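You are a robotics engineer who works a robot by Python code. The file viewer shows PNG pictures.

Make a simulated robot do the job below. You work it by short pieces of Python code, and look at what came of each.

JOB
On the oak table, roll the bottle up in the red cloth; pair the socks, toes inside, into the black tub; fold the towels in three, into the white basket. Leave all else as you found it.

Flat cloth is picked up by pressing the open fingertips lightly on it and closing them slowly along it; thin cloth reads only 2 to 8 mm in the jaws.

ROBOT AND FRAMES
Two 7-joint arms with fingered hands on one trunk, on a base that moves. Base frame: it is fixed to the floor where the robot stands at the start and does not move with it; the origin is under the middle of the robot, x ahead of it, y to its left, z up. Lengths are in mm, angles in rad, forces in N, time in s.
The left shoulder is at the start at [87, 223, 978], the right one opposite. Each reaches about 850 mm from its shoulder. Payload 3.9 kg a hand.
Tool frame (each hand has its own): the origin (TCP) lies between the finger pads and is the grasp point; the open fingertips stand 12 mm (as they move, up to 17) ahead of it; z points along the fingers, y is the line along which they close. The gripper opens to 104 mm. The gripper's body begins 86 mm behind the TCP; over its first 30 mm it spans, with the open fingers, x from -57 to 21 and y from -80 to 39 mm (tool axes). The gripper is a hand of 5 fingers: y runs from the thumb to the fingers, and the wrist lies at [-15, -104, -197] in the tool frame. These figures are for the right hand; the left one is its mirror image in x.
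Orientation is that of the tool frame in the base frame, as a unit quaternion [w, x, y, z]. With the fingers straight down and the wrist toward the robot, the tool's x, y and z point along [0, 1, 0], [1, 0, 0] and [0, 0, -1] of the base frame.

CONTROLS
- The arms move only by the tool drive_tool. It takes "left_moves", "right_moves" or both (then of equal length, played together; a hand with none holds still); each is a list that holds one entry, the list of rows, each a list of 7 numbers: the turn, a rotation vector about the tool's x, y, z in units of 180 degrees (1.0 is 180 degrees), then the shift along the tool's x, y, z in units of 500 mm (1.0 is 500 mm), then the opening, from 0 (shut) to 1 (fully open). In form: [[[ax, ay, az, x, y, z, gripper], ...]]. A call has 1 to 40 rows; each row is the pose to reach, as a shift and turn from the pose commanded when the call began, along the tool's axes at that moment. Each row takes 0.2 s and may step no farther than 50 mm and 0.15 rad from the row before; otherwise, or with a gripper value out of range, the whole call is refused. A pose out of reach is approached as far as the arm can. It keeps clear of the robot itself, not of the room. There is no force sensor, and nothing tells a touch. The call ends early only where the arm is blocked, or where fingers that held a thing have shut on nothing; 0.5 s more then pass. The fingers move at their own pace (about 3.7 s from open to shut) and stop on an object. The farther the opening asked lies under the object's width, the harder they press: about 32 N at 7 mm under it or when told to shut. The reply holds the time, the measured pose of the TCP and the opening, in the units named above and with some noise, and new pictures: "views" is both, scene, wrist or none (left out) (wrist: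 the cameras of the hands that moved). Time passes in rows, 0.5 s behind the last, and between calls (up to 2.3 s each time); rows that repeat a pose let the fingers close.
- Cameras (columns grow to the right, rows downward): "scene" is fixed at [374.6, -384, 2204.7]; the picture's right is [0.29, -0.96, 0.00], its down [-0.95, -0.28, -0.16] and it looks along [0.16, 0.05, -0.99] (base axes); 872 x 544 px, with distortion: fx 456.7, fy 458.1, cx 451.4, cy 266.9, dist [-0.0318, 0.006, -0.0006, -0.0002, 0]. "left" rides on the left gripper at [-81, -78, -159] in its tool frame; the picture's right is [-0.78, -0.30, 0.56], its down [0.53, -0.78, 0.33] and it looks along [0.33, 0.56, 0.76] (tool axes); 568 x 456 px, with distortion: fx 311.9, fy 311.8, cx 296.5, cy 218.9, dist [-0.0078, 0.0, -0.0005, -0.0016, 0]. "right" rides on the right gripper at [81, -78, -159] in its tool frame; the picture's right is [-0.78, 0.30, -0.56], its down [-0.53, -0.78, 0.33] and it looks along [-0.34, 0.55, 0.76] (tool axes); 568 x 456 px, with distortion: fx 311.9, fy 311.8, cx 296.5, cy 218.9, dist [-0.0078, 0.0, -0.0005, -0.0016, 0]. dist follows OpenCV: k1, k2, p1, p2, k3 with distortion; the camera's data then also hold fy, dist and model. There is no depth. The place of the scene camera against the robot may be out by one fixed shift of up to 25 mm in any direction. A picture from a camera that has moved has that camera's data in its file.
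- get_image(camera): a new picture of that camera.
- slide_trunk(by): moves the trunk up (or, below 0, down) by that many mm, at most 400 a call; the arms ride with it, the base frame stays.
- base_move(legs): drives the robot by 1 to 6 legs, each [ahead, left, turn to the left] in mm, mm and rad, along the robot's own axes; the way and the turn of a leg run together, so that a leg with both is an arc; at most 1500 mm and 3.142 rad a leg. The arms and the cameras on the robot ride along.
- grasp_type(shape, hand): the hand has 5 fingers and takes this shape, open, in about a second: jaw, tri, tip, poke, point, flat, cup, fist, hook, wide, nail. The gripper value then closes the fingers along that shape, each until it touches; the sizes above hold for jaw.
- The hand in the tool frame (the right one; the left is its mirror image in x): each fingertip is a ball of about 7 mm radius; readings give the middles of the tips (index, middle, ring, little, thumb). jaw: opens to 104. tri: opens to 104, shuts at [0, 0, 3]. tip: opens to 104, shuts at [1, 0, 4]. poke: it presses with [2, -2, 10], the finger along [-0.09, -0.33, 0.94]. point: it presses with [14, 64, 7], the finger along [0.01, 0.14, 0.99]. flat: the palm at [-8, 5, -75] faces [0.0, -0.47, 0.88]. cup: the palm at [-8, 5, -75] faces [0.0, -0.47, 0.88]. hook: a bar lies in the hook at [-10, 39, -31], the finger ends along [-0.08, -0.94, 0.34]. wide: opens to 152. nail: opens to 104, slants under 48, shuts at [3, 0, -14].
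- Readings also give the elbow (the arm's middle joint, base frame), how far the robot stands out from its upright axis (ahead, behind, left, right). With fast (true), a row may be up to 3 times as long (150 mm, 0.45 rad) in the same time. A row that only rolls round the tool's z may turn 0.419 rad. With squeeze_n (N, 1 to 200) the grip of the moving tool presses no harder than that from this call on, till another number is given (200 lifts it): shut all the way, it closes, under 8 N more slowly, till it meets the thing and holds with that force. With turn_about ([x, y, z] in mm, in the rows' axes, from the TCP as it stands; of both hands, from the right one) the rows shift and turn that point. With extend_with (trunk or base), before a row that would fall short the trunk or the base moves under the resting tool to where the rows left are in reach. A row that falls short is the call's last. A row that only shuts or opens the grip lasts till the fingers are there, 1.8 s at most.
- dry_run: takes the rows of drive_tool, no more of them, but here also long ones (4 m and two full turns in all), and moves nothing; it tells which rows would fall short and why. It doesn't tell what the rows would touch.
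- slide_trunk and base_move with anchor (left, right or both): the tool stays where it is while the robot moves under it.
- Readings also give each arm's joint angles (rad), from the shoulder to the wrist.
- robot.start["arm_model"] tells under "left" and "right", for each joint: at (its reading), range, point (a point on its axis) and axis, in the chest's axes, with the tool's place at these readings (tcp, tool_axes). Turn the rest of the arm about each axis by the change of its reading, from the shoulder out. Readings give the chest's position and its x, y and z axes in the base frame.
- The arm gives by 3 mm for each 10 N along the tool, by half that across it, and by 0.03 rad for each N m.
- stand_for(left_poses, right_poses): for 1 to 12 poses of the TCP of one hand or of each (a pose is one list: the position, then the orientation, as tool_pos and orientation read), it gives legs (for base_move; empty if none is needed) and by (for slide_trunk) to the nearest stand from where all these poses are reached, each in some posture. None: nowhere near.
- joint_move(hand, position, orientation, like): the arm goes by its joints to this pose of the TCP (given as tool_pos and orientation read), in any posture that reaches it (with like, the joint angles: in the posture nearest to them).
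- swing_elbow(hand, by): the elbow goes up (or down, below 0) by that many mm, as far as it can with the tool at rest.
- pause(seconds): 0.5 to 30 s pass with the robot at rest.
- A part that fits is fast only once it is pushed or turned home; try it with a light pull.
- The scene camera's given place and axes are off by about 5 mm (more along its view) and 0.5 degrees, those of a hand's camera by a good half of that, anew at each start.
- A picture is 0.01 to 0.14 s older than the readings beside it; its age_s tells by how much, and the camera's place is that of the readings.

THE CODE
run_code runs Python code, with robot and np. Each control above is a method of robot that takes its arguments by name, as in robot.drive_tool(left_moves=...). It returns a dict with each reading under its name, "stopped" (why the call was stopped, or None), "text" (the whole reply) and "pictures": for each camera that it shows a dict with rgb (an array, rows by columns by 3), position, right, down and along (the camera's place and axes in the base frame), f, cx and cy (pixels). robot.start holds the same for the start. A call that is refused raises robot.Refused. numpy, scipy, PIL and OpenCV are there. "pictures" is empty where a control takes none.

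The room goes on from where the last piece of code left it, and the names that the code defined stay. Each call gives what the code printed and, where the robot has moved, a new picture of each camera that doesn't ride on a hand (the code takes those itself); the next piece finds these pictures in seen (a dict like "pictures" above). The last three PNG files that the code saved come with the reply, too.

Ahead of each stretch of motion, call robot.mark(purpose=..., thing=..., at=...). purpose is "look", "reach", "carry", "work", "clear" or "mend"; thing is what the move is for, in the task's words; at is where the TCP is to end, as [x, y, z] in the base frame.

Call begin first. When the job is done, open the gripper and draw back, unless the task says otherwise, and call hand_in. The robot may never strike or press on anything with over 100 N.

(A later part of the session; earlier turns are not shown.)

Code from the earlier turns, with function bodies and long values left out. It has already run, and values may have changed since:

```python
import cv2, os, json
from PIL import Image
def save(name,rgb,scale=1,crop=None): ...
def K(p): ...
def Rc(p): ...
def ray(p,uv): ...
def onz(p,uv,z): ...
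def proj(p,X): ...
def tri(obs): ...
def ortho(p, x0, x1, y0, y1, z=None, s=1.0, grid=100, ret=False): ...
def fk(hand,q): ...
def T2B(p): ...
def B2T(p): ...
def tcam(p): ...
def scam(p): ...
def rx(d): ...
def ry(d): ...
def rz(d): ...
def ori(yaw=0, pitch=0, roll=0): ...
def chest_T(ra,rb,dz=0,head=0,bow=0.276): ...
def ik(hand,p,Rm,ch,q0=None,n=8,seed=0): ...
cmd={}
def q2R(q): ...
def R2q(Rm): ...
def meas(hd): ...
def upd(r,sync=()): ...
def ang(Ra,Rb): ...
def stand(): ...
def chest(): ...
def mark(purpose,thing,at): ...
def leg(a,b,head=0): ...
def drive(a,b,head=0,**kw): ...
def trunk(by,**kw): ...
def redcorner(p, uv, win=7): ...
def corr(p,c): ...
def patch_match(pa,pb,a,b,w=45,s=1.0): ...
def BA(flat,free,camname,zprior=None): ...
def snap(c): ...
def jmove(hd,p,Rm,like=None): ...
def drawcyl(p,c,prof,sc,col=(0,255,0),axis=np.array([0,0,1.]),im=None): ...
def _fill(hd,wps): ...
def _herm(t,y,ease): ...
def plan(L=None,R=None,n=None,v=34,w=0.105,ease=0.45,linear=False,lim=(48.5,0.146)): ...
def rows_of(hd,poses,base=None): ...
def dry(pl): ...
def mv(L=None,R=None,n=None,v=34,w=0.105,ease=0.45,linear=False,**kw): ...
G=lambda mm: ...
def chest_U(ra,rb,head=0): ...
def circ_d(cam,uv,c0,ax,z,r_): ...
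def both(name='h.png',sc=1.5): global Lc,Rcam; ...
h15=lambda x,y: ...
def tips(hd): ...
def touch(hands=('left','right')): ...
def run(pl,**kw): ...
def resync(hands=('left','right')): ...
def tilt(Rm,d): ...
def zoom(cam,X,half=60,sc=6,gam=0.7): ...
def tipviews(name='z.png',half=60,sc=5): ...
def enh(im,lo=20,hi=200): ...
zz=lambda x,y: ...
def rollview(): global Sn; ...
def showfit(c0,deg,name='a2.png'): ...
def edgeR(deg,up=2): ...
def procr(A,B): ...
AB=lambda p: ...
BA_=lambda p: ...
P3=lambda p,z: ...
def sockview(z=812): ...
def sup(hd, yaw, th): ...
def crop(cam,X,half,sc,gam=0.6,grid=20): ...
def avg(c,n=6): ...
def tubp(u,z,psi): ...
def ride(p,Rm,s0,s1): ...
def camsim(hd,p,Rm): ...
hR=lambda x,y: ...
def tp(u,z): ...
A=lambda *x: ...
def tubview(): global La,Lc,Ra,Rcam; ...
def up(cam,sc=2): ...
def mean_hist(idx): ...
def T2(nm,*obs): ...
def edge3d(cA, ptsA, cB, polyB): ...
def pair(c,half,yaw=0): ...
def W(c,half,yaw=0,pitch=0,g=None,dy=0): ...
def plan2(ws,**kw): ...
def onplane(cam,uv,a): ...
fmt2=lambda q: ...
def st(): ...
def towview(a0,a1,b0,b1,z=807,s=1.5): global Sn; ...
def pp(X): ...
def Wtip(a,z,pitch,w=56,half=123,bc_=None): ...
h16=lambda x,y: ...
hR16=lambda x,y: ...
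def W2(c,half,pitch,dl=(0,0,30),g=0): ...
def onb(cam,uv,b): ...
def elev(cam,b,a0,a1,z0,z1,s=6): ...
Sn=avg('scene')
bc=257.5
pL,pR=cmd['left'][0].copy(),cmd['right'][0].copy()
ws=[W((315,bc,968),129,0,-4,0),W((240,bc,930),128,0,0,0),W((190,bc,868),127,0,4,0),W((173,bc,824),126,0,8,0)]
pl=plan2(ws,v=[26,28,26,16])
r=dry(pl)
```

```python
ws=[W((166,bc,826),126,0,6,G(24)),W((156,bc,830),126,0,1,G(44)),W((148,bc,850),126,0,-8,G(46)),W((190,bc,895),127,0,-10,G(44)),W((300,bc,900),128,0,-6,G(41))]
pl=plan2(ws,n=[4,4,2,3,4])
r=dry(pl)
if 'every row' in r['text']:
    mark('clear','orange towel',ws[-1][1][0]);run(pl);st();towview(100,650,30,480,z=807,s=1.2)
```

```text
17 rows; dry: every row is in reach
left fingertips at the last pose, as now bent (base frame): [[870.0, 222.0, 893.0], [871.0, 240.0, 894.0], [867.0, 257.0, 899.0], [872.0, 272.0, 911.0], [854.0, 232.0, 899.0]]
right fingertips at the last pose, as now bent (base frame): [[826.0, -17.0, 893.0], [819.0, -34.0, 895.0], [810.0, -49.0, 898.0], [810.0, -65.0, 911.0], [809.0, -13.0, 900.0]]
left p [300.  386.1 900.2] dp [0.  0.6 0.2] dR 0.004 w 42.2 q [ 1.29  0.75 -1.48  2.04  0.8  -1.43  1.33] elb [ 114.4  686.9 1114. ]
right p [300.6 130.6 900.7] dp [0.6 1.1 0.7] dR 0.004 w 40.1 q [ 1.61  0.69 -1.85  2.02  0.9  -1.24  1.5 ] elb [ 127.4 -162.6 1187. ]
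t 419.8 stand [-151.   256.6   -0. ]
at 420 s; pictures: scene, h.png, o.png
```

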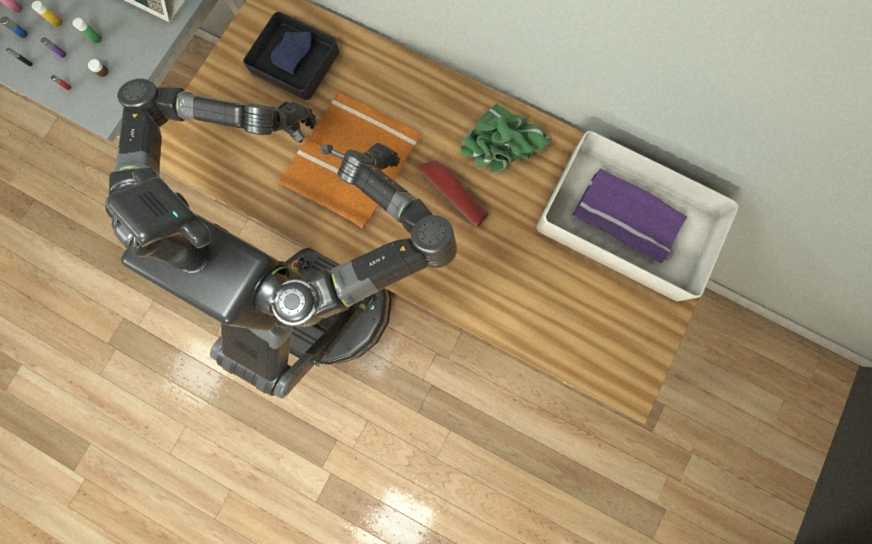

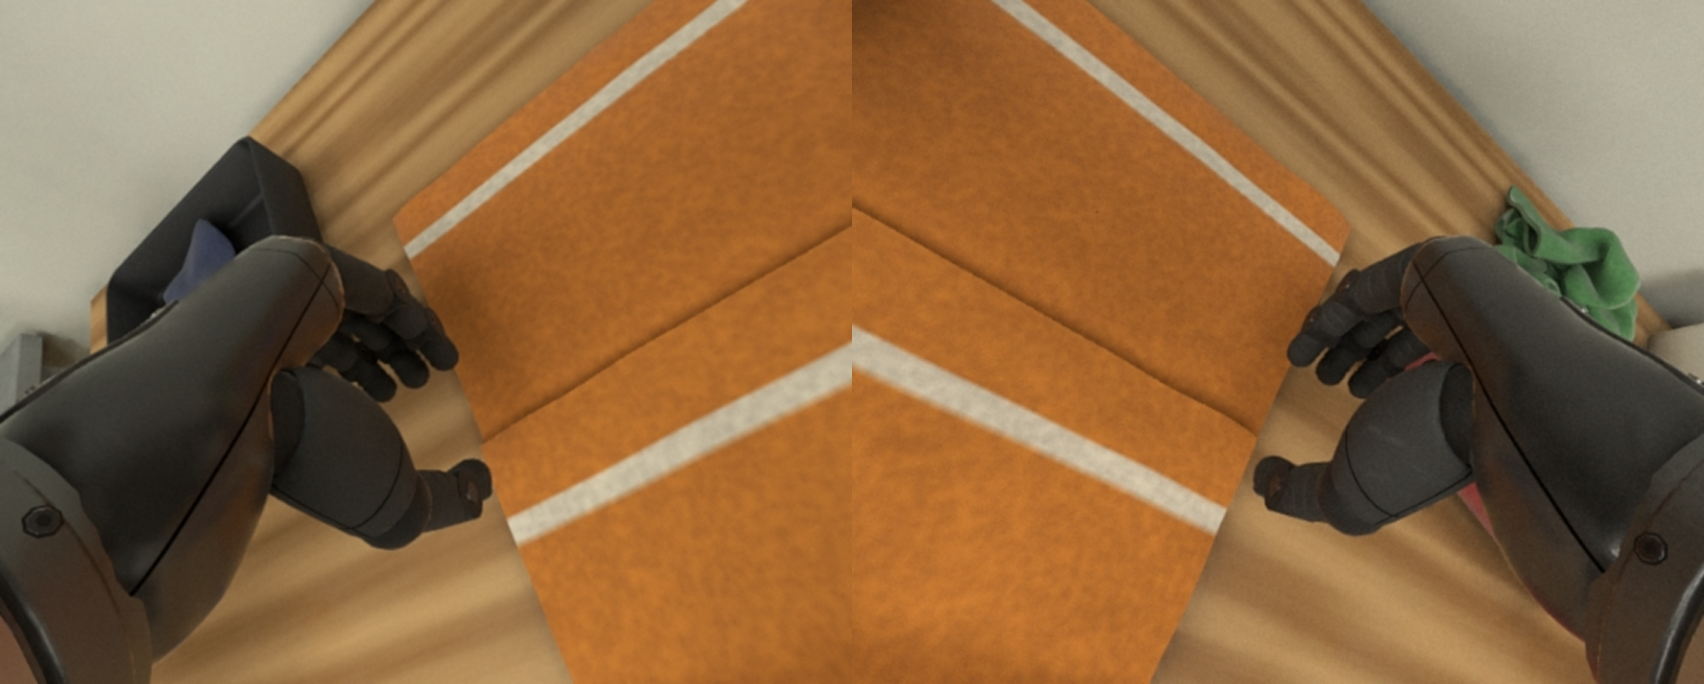

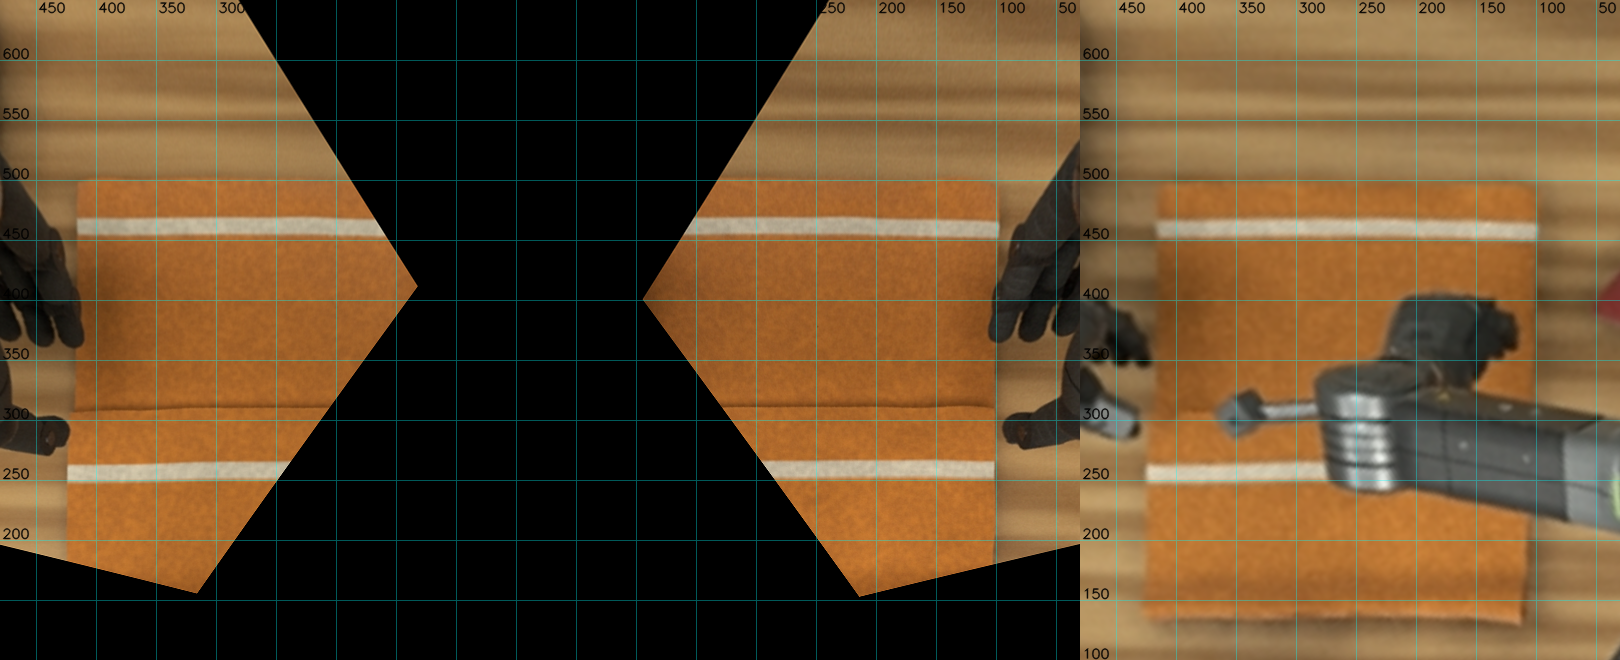

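```python
bc=257.5
for a,z,p in [(466,811.5,1.8),(441,875,5),(353,927,16),(263,898,26),(227,843,30),(213,836,30),(213,836,36),(213,836,42)]:
    l,r_=W((a,bc,z),130,0,p,0)
    rr=robot.dry_run(left_moves=[rows_of('left',[l])],right_moves=[rows_of('right',[r_])]);print((a,z,p),rr['text'].split('\n')[0][:250])
for a,z,p in [(261,842,-2),(258,822,-10),(240,821.5,-10),(230,838,-10),(211,852,-10),(179,856,-10)]:
    l,r_=Wtip(a,z,p)
    rr=robot.dry_run(left_moves=[rows_of('left',[l])],right_moves=[rows_of('right',[r_])]);print((a,z,p),rr['text'].split('\n')[0][:250])
```

```text
(466, 811.5, 1.8) every row is in reach
(441, 875, 5) every row is in reach
(353, 927, 16) every row is in reach
(263, 898, 26) every row is in reach
(227, 843, 30) every row is in reach
(213, 836, 30) every row is in reach
(213, 836, 36) every row is in reach
(213, 836, 42) every row is in reach
(261, 842, -2) every row is in reach
(258, 822, -10) every row is in reach
(240, 821.5, -10) every row is in reach
(230, 838, -10) every row is in reach
(211, 852, -10) every row is in reach
(179, 856, -10) every row is in reach
at 420 s; pictures: scene
```

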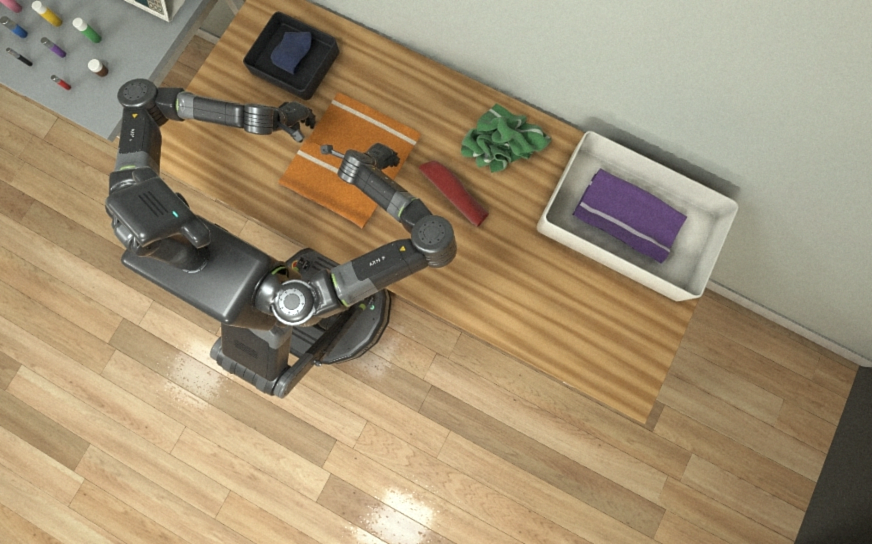

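```python
ws=[W((430,bc,870),129,0,0,G(41)),W((466,bc,828),129,0,1.8,G(41)),W((466.5,bc,811.5),129,0,1.8,G(41))]
pl=plan2(ws,v=[36,26,8])
mark('reach','orange towel',ws[-1][1][0]);run(pl);st();both()
```

```text
left p [465.8 387.6 814.6] dp [-0.7  1.1  3.1] dR 0.003 w 42.3 q [ 1.2   0.49 -1.5   1.32  0.65 -0.98  1.1 ] elb [ 147.5  614.8 1074. ]
right p [467.2 129.9 815.3] dp [0.7 1.4 3.8] dR 0.004 w 40.5 q [ 1.42  0.43 -1.86  1.29  0.79 -0.84  1.28] elb [ 163.2  -88.6 1127. ]
t 421.8 stand [-151.   256.6   -0. ]
at 422 s; pictures: scene, h.png
```

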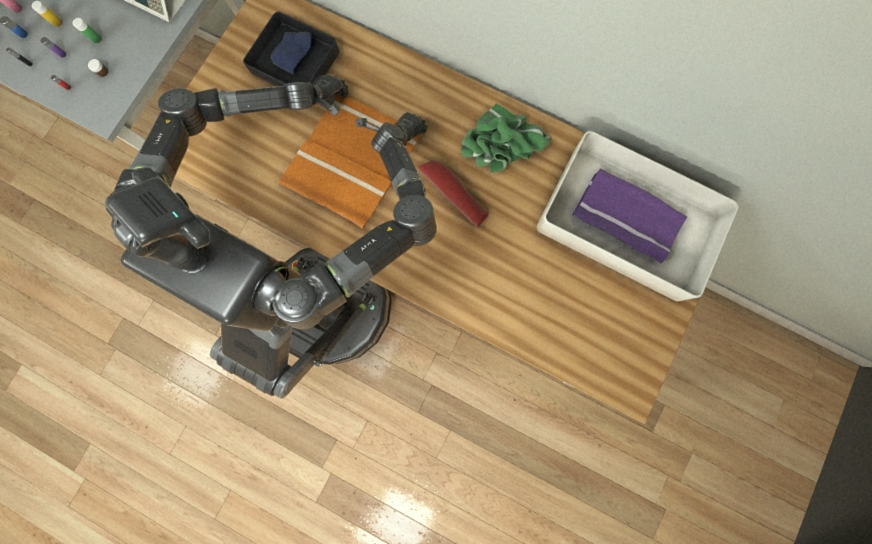

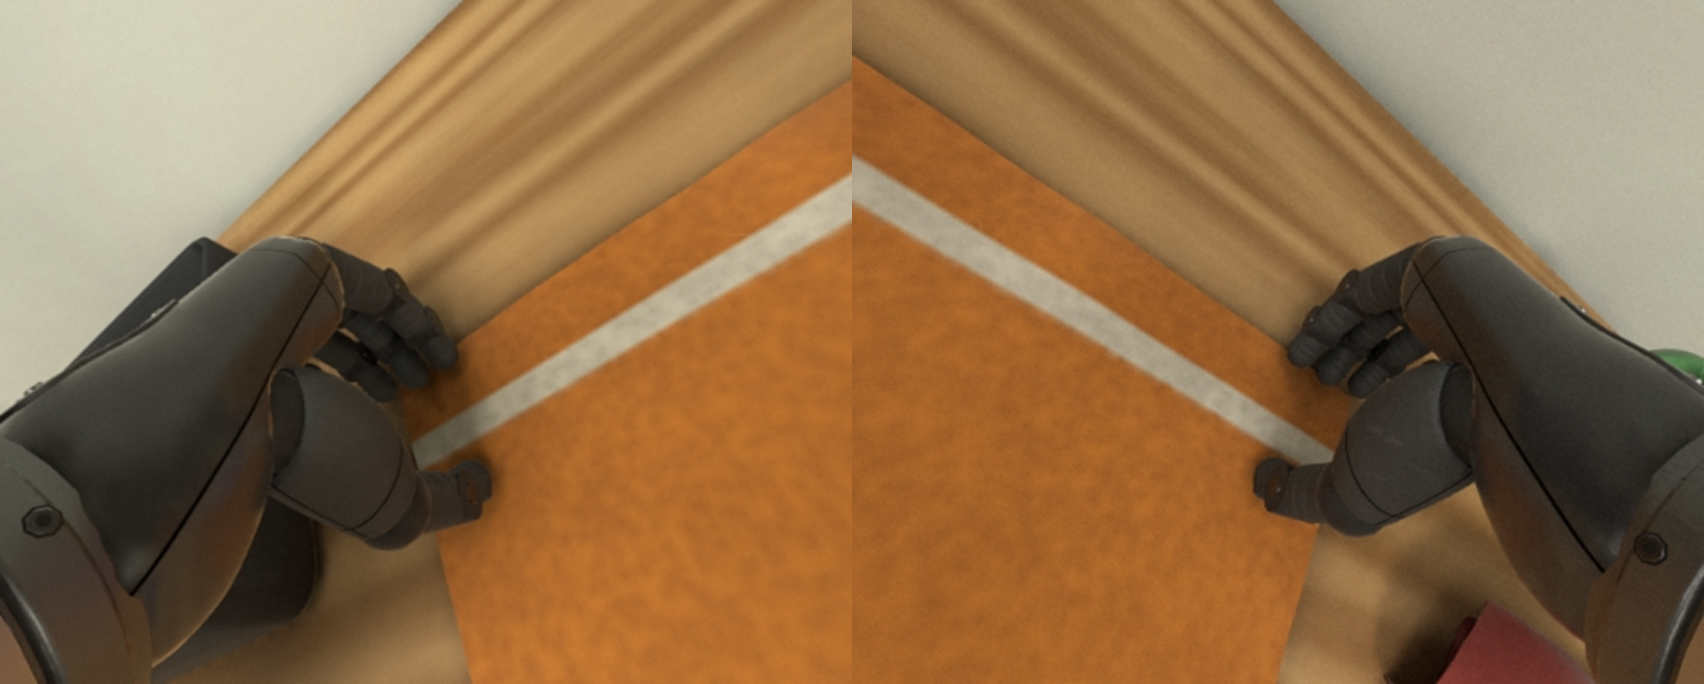

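```python
pL,pR=cmd['left'][0].copy(),cmd['right'][0].copy()
mark('work','orange towel',pR)
mv(L=[(pL,None,G(3)),(None,None,0)],R=[(pR,None,G(3)),(None,None,0)],n=[11,1],linear=True);st();towview(100,650,30,480,z=807,s=1.0)
```

```text
left p [466.4 387.3 813.6] dp [-0.1  0.8  2.1] dR 0.006 w 6.1 q [ 1.2   0.49 -1.5   1.32  0.64 -0.98  1.11] elb [ 146.5  614.7 1074. ]
right p [466.7 130.5 813.8] dp [0.2 2.  2.3] dR 0.006 w 6.6 q [ 1.41  0.43 -1.86  1.29  0.78 -0.84  1.29] elb [ 163.2  -88.6 1126. ]
t 426.6 stand [-151.   256.6   -0. ]
at 427 s; pictures: scene, h.png, o.png
```

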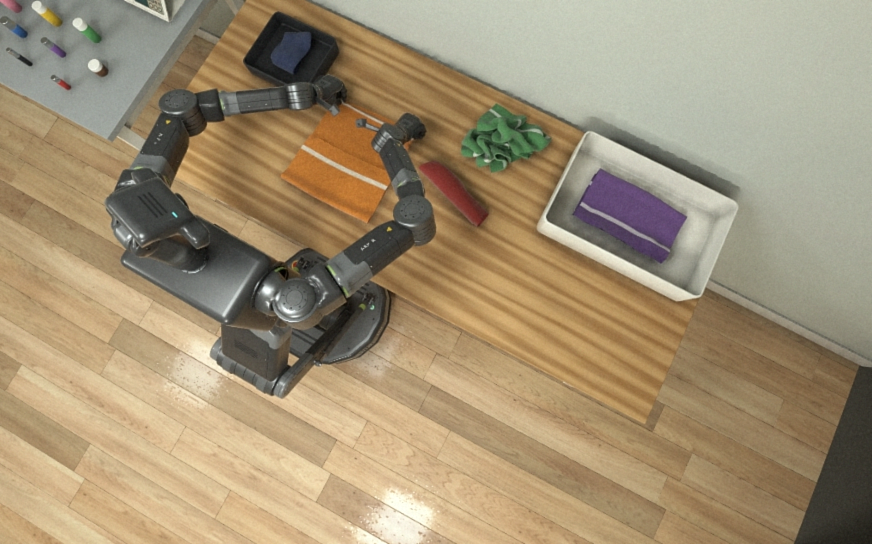

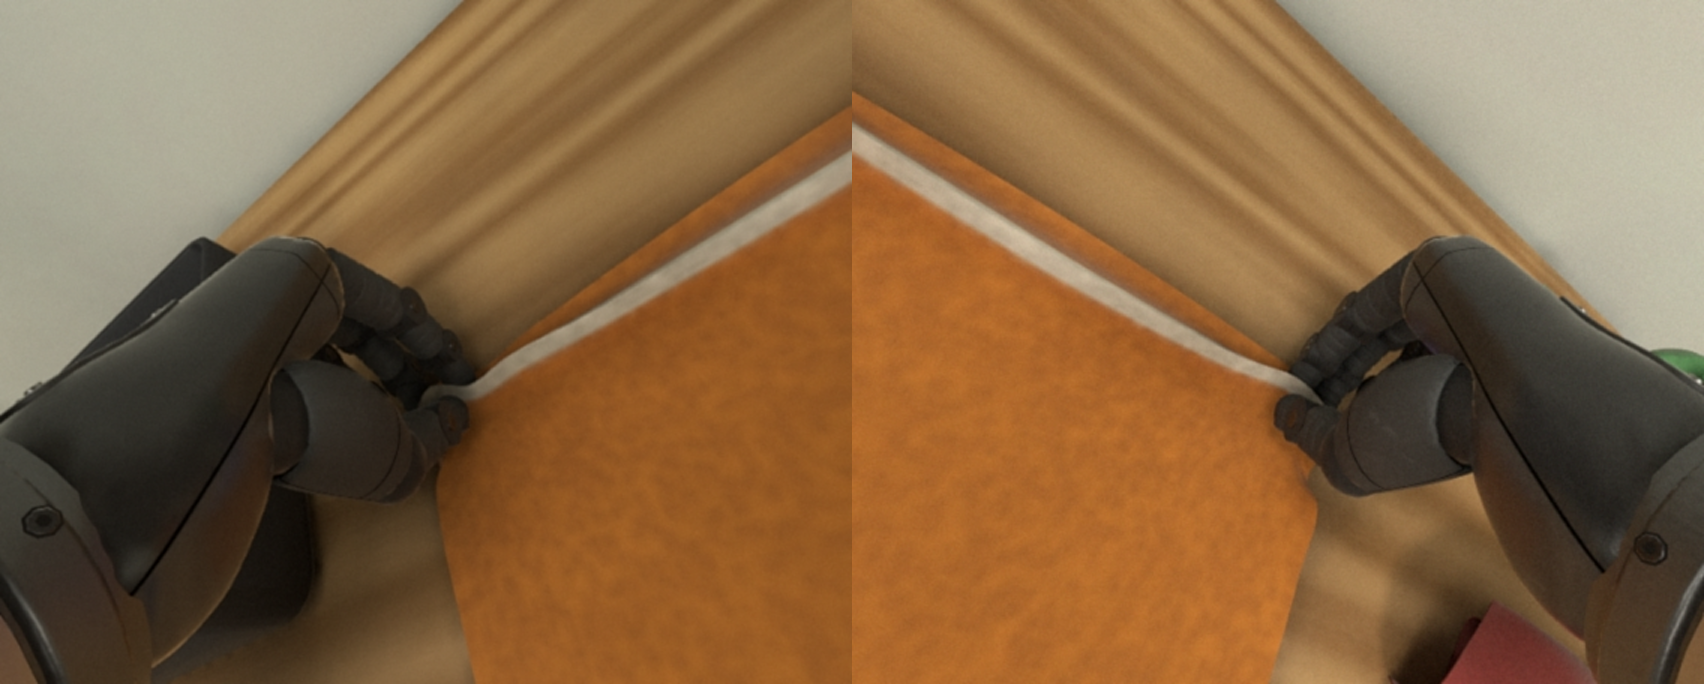

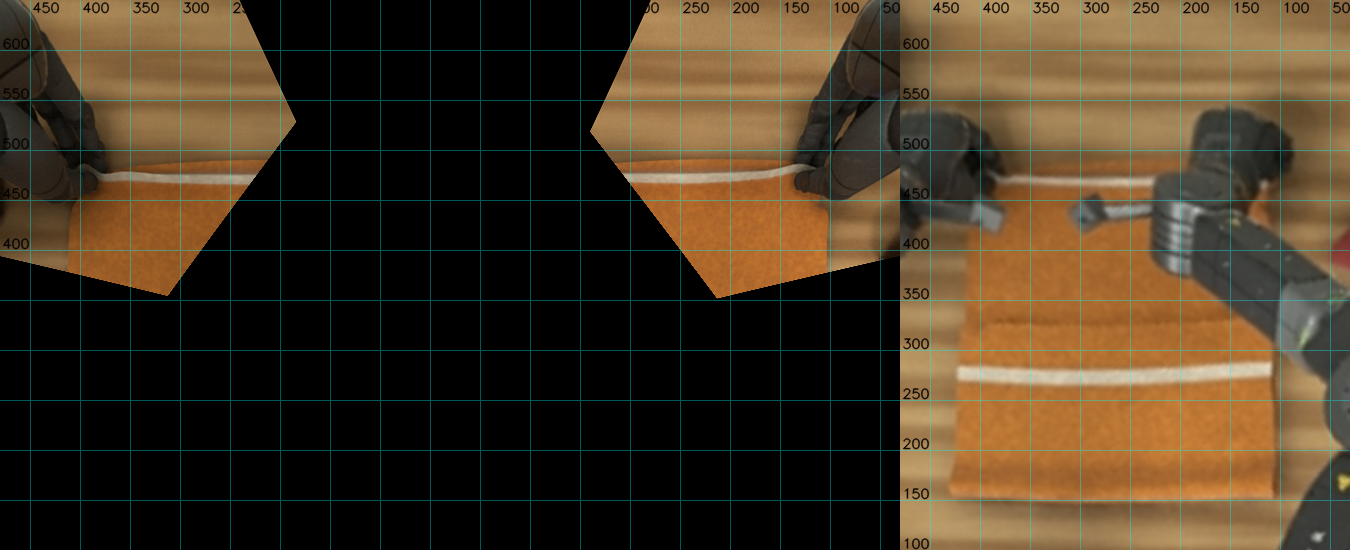

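```python
ws=[W((443,258,873),131,0,5,0),W((355,259,927),132,0,18,0),W((265,260,898),132,0,30,0),W((229,261,845),131,0,36,0),W((213,261,836),131,0,42,0)]
pl=plan2(ws,v=[24,32,32,24,12])
r=dry(pl)
if 'every row' in r['text']:
    mark('work','orange towel',ws[-1][1][0]);run(pl);st();towview(100,500,30,480,z=812,s=1.2)
```

```text
15 rows; dry: every row is in reach
left fingertips at the last pose, as now bent (base frame): [[784.0, 245.0, 841.0], [783.0, 263.0, 840.0], [784.0, 280.0, 839.0], [779.0, 295.0, 850.0], [772.0, 253.0, 836.0]]
right fingertips at the last pose, as now bent (base frame): [[737.0, -6.0, 842.0], [731.0, -17.0, 840.0], [724.0, -32.0, 840.0], [715.0, -46.0, 850.0], [723.0, -2.0, 834.0]]
left p [212.2 393.4 836.1] dp [-0.8  1.4  0.1] dR 0.005 w 3.1 q [ 0.76  0.78 -1.88  2.23 -0.84 -1.66  1.83] elb [  31.2  696.5 1001. ]
right p [212.3 131.5 836.7] dp [-0.7  1.5  0.7] dR 0.001 w 2.6 q [ 0.95  0.68 -2.09  2.21 -0.75 -1.77  1.93] elb [  67.8 -159.7 1020. ]
t 431.0 stand [-151.   256.6   -0. ]
at 431 s; pictures: scene, h.png, o.png
```

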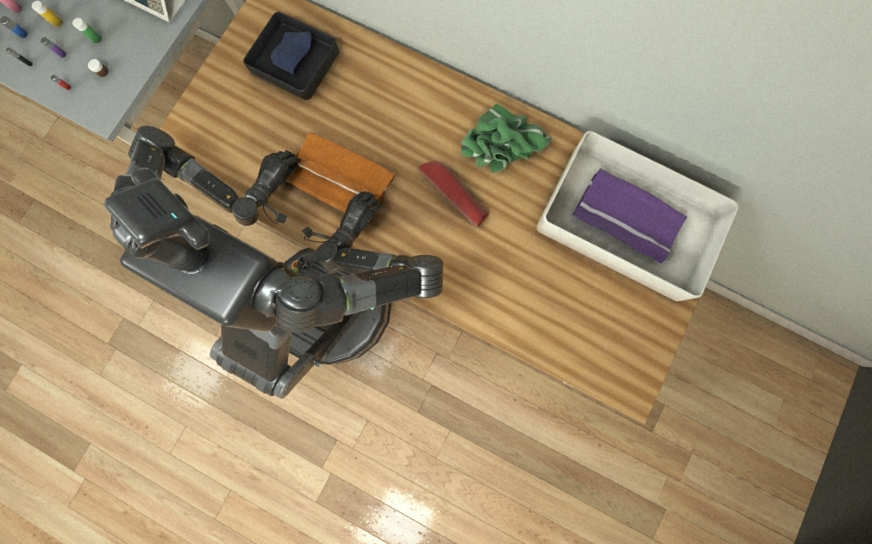

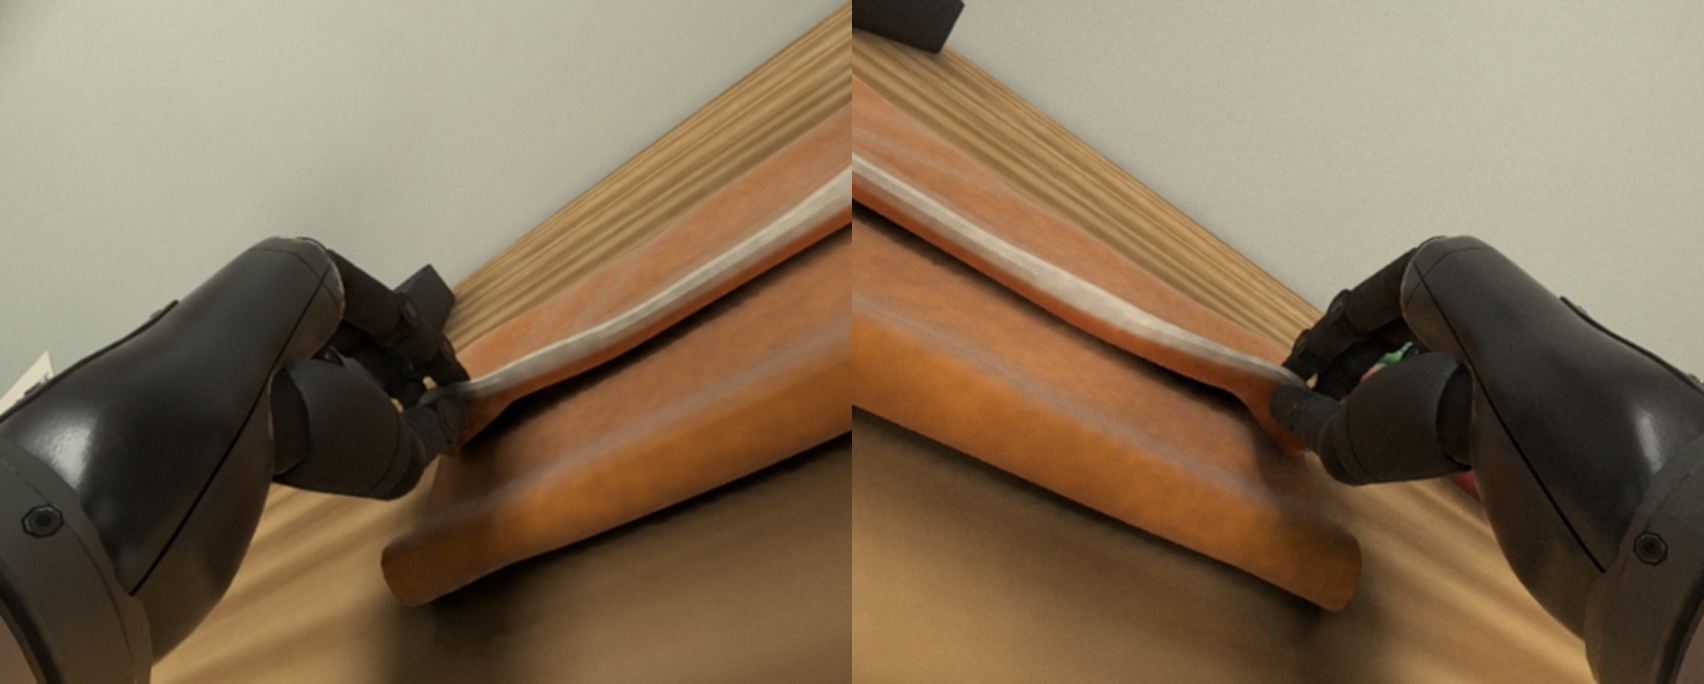

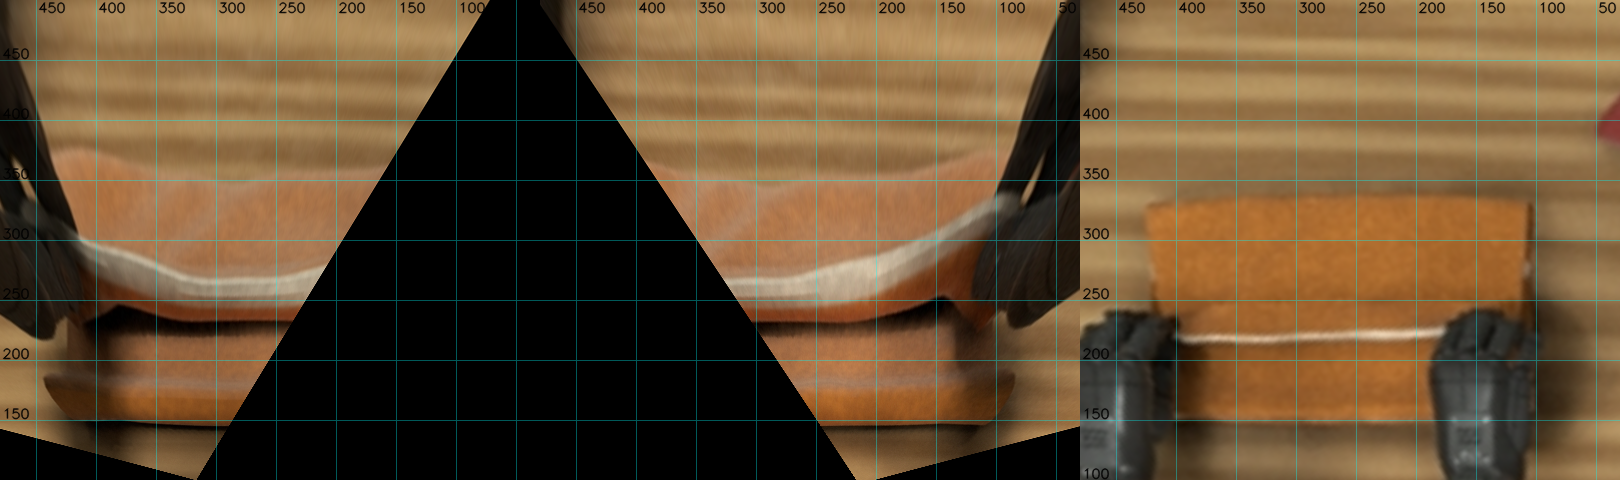

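```python
bc=261
ws=[W((212,bc,841),131,0,41,G(22)),W((210,bc,856),129,0,34,G(42)),W((226,bc,874),126,0,16,G(54)),Wtip(272,848,-2)]
pl=plan2(ws,n=[4,3,3,3])
r=dry(pl)
if 'every row' in r['text']:
    mark('clear','orange towel',ws[-1][1][0]);run(pl);st();towview(100,400,60,460,z=820,s=1.4)
```

```text
13 rows; dry: every row is in reach
left fingertips at the last pose, as now bent (base frame): [[807.0, 232.0, 848.0], [807.0, 251.0, 850.0], [805.0, 268.0, 853.0], [810.0, 281.0, 865.0], [795.0, 240.0, 853.0]]
right fingertips at the last pose, as now bent (base frame): [[766.0, 2.0, 848.0], [756.0, -12.0, 850.0], [749.0, -28.0, 853.0], [748.0, -45.0, 865.0], [751.0, 5.0, 853.0]]
left p [236.6 385.5 852.2] dp [-0.5  1.5 -1. ] dR 0.003 w 54.7 q [ 1.07  0.8  -1.5   2.24  0.48 -1.49  1.48] elb [  83.6  699.4 1066. ]
right p [236.8 138.9 853.7] dp [-0.3  0.9  0.5] dR 0.005 w 54.9 q [ 1.2   0.75 -1.62  2.22  0.52 -1.46  1.55] elb [  96.3 -175.6 1087. ]
t 434.7 stand [-151.   256.6   -0. ]
at 435 s; pictures: scene, h.png, o.png
```

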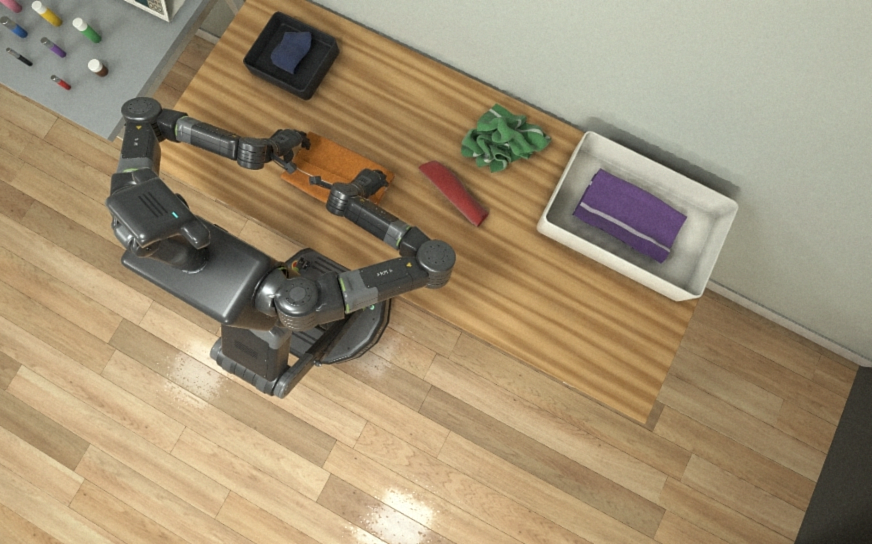

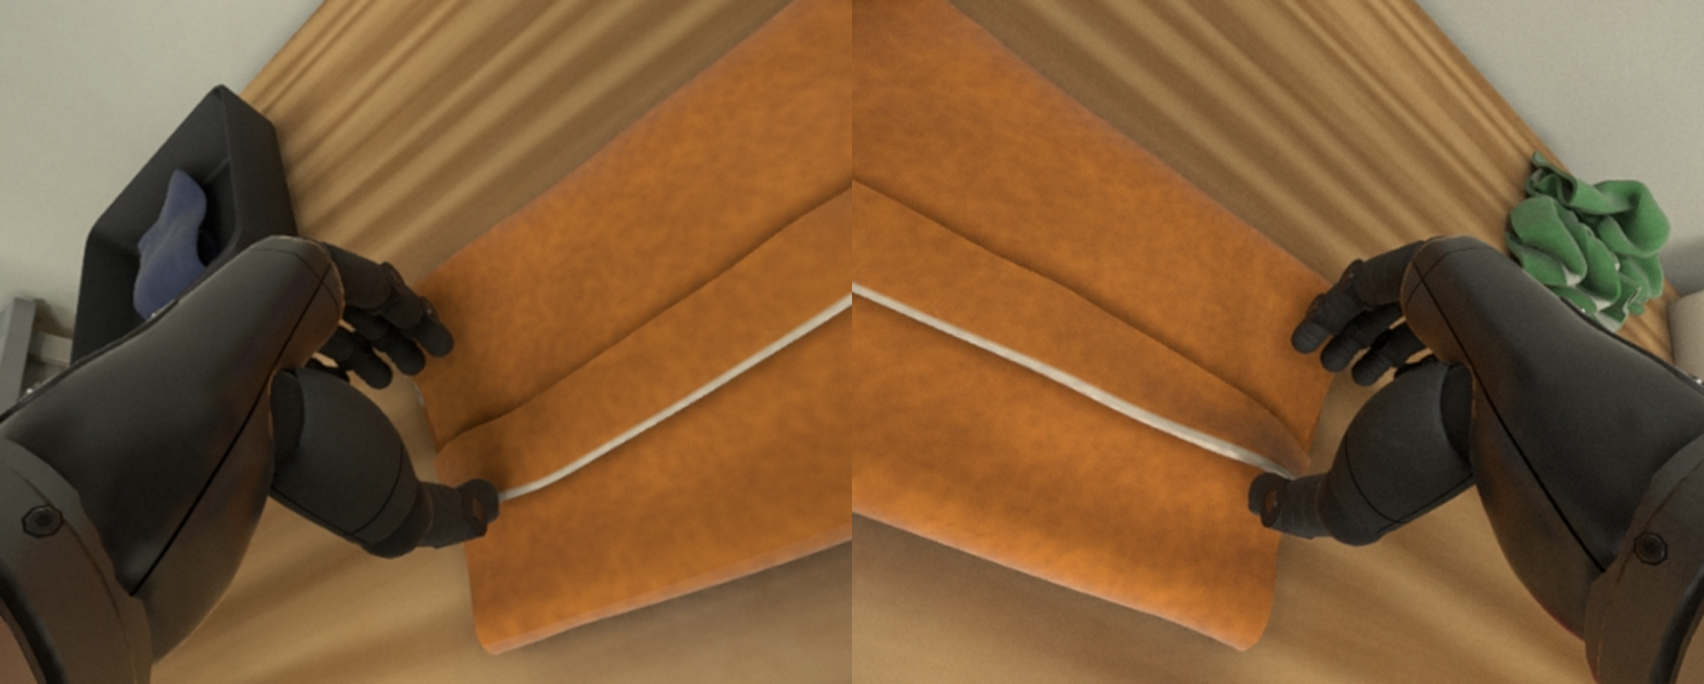

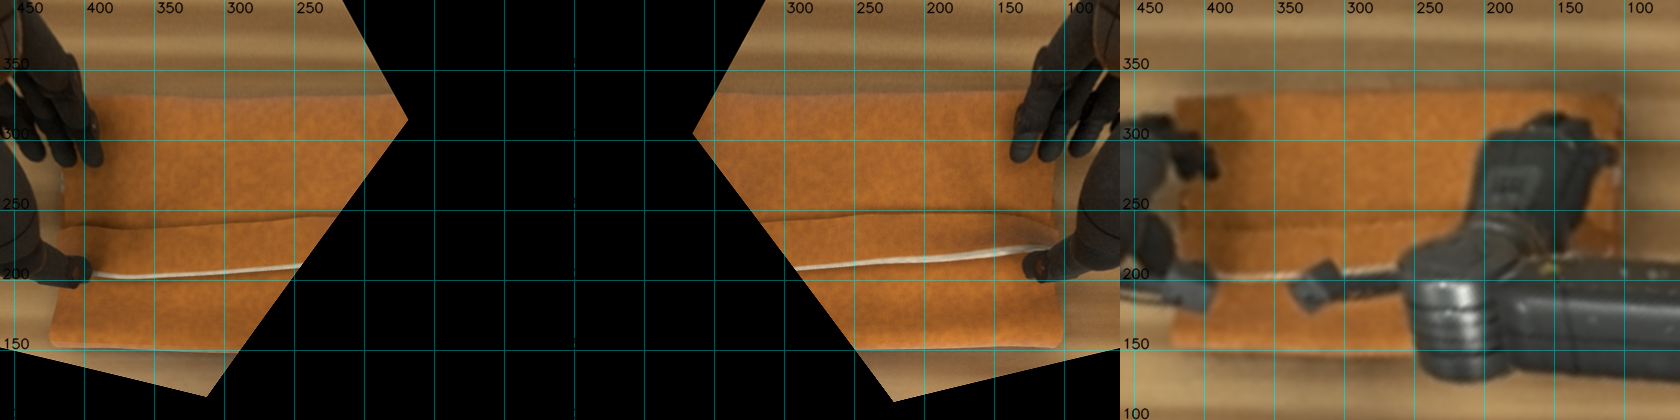

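```python
path=[(319,822,-10),(301,821.5,-10),(291,838,-10),(272,852,-10),(238,855,-10)]
Lw=[Wtip(a-65,z,p)[0] for a,z,p in path];Rw=[Wtip(a-60-(3 if i>1 else 0),z,p)[1] for i,(a,z,p) in enumerate(path)]
pl=plan(L=Lw,R=Rw,n=[3,2,2,2,3])
r=dry(pl)
if 'every row' in r['text']:
    mark('work','orange towel hem',Rw[-1][0]);run(pl);st();towview(100,400,60,460,z=818,s=1.4)
```

```text
12 rows; dry: every row is in reach
left fingertips at the last pose, as now bent (base frame): [[731.0, 247.0, 855.0], [735.0, 263.0, 855.0], [739.0, 280.0, 858.0], [746.0, 294.0, 870.0], [664.0, 267.0, 868.0]]
right fingertips at the last pose, as now bent (base frame): [[689.0, 18.0, 855.0], [687.0, 0.0, 855.0], [685.0, -17.0, 859.0], [687.0, -33.0, 870.0], [621.0, 23.0, 868.0]]
left p [138.4 385.8 864.9] dp [-0.8  1.8 -0.1] dR 0.002 w 55.1 q [ 1.03  0.81 -1.5   2.49  0.58 -1.69  1.6 ] elb [  75.8  703.  1061. ]
right p [140.8 138.9 865.4] dp [-0.4  0.9  0.4] dR 0.004 w 55.1 q [ 1.16  0.76 -1.63  2.46  0.62 -1.64  1.67] elb [  89.8 -178.9 1080. ]
t 437.7 stand [-151.   256.6   -0. ]
at 438 s; pictures: scene, h.png, o.png
```

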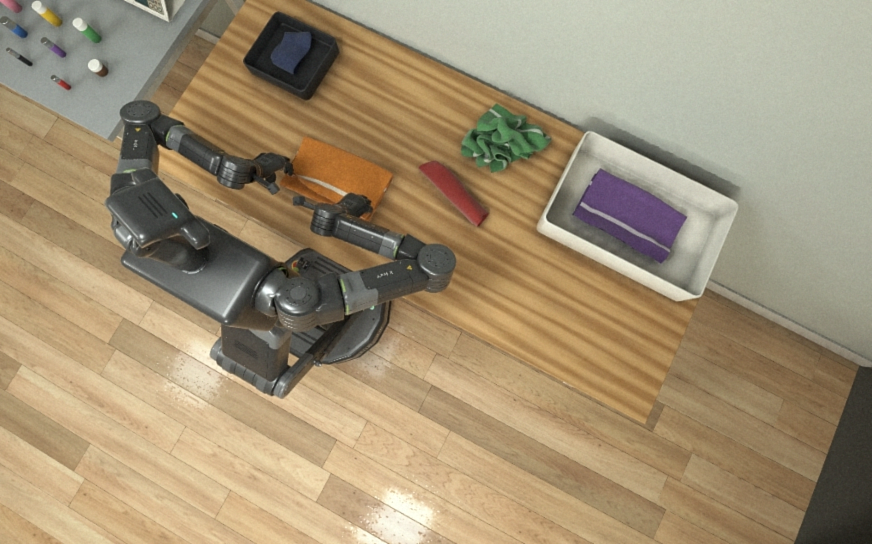

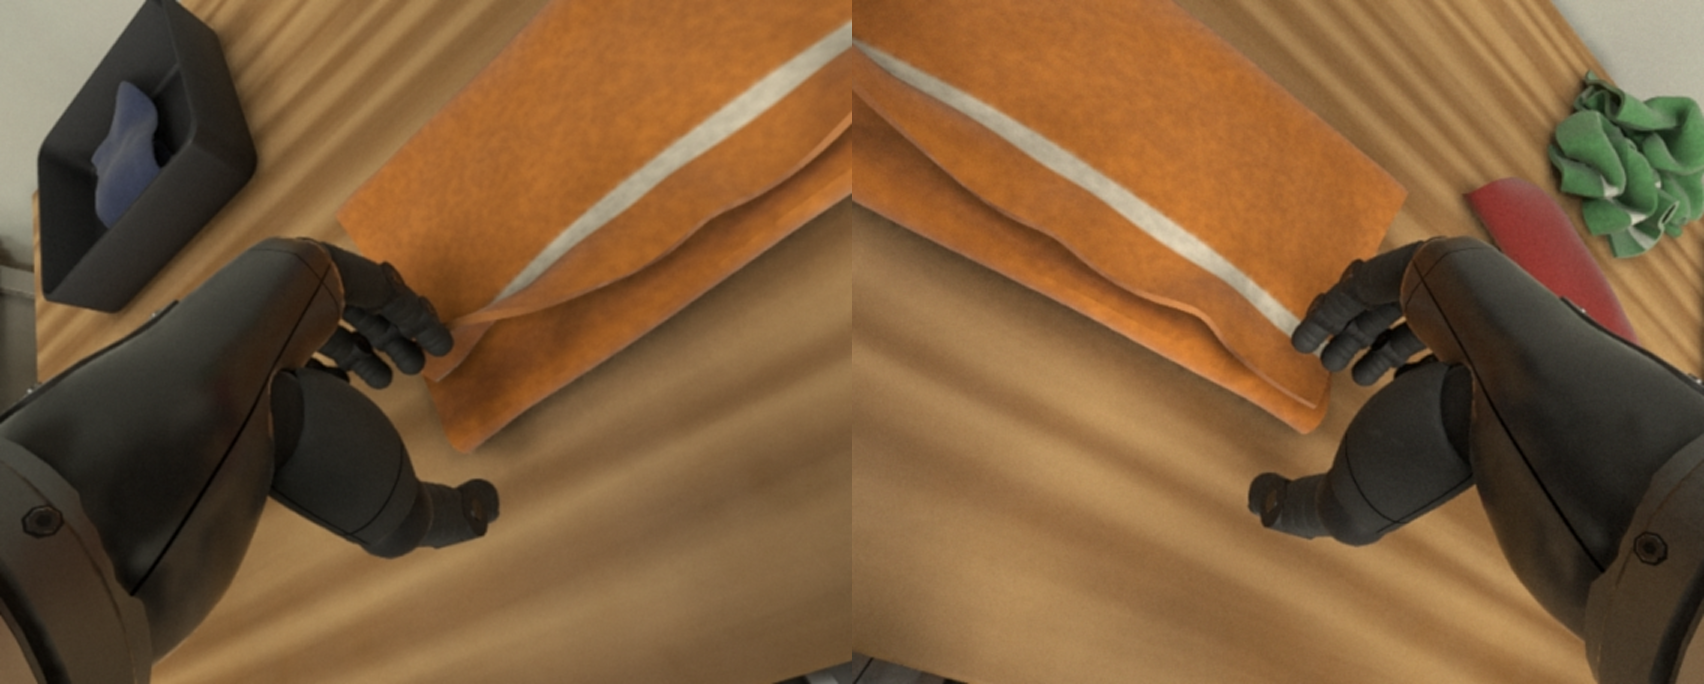

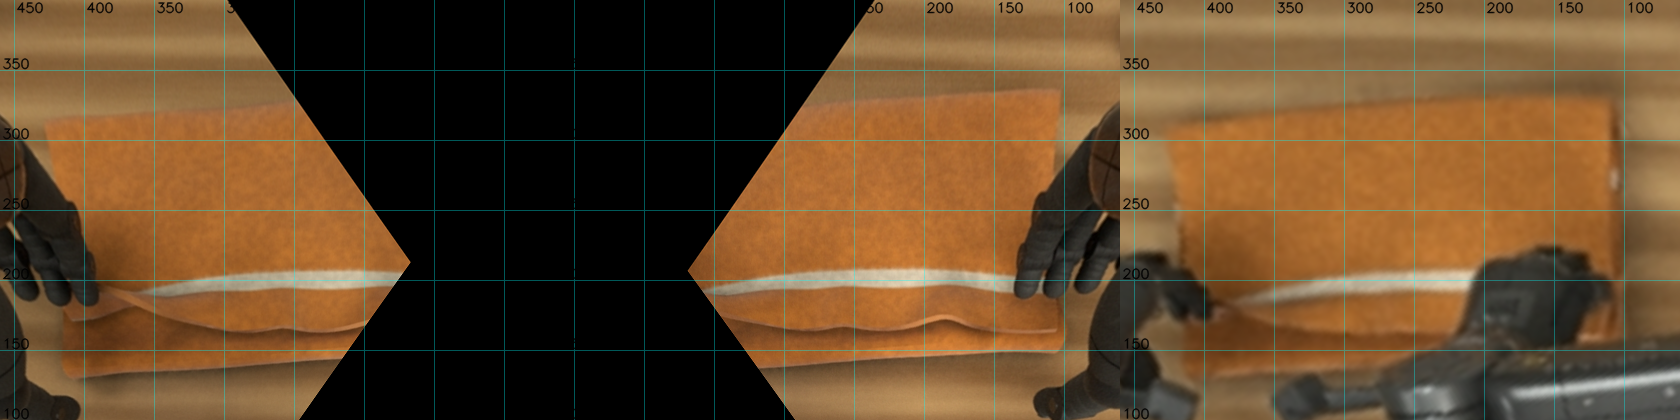

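```python
Lc=avg('left')
a1,f1=crop(Lc,A(185,385,825),55,8,gam=0.7,grid=10);a2,f2=crop(Sn,A(185,385,825),27,16.3,gam=0.8,grid=10)
Image.fromarray(np.hstack([a1,cv2.resize(a2,(880,880))])).save('c.png')
print(Lc['position'])
for uv in [(452,325),(495,318),(550,306),(620,277),(440,381),(493,322)]:
    print(uv,[np.round(onz(Lc,h15(*uv),z)) for z in (816,826,836,846,856)])
```

```text
[  88.   305.8 1035.3]
(452, 325) [array([195., 387., 816.]), array([190., 384., 826.]), array([185., 380., 836.]), array([180., 376., 846.]), array([175., 373., 856.])]
(495, 318) [array([184., 364., 816.]), array([180., 361., 826.]), array([175., 359., 836.]), array([171., 356., 846.]), array([166., 353., 856.])]
(550, 306) [array([173., 336., 816.]), array([169., 335., 826.]), array([165., 334., 836.]), array([161., 332., 846.]), array([157., 331., 856.])]
(620, 277) [array([166., 302., 816.]), array([163., 302., 826.]), array([159., 302., 836.]), array([155., 302., 846.]), array([152., 303., 856.])]
(440, 381) [array([171., 408., 816.]), array([167., 403., 826.]), array([163., 398., 836.]), array([160., 394., 846.]), array([156., 389., 856.])]
(493, 322) [array([183., 366., 816.]), array([178., 363., 826.]), array([174., 361., 836.]), array([170., 358., 846.]), array([165., 355., 856.])]
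at 438 s; pictures: c.png
```

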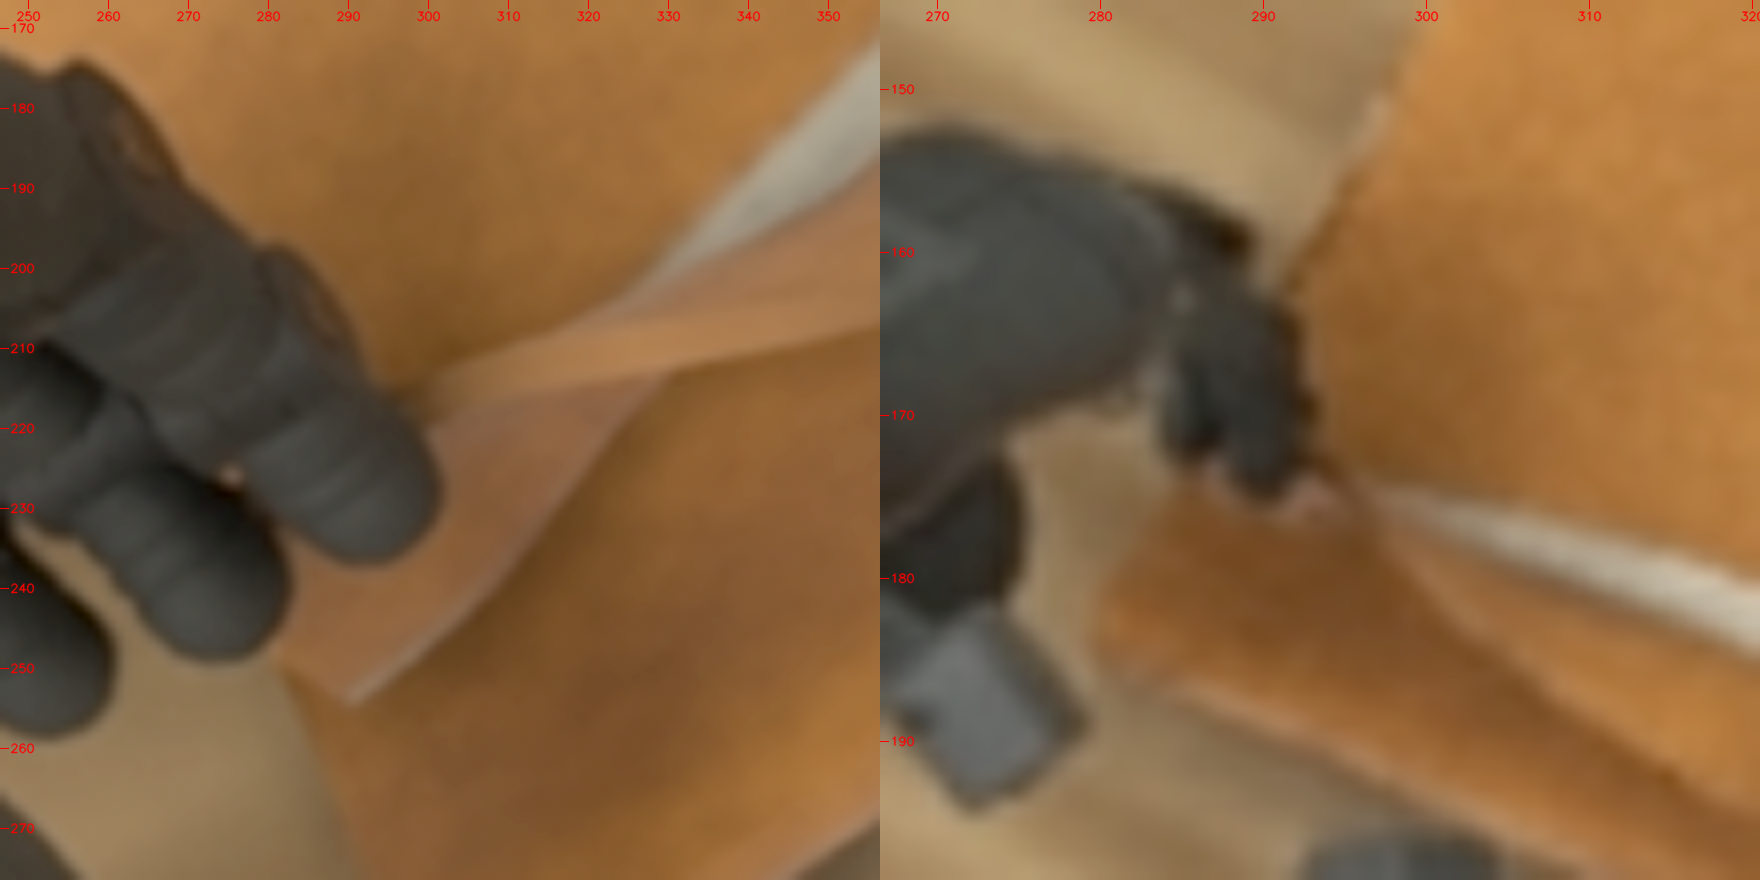

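```python
def LT(a,z,p,b=382): return Wtip(a,z,p,half=0,bc_=b)[0]
Lw=[LT(192,870,-10),LT(216,858,-10),LT(212,838,-10),LT(180,836,-10),LT(148,834,-10),LT(160,852,-6),(A(154,379,842),ori(3,4),G(60))]
pR0,RR0,gR0=cmd['right'];pR1=A(170,139,842);RR1=ori(3,4)
Rw=[(pR0+(pR1-pR0)*s,ori(3*s,-10+14*s),G(56+4*s)) for s in np.linspace(0,1,8)[1:]]
pl=plan(L=Lw,R=Rw,n=[2,1,2,2,2,2,2])
r=dry(pl)
if 'every row' in r['text']:
    mark('work','orange towel hem',Lw[-1][0]);run(pl);st();towview(100,400,60,460,z=818,s=1.4)
```

```text
13 rows; dry: left hand would fall short: row 10, 11 (row 10: joint 4 at its end (1 is at the shoulder); short by 9.0 mm and 0.017 rad; another posture of the arm reaches the last pose; with extend_with the robot looks for a place from which the rows are in reach)
left fingertips at the last pose, as now bent (base frame): [[747.0, 241.0, 840.0], [749.0, 257.0, 840.0], [752.0, 274.0, 843.0], [755.0, 289.0, 856.0], [678.0, 257.0, 836.0]]
right fingertips at the last pose, as now bent (base frame): [[719.0, 15.0, 840.0], [718.0, -3.0, 840.0], [715.0, -20.0, 844.0], [715.0, -35.0, 857.0], [649.0, 17.0, 836.0]]
at 438 s; pictures: scene
```

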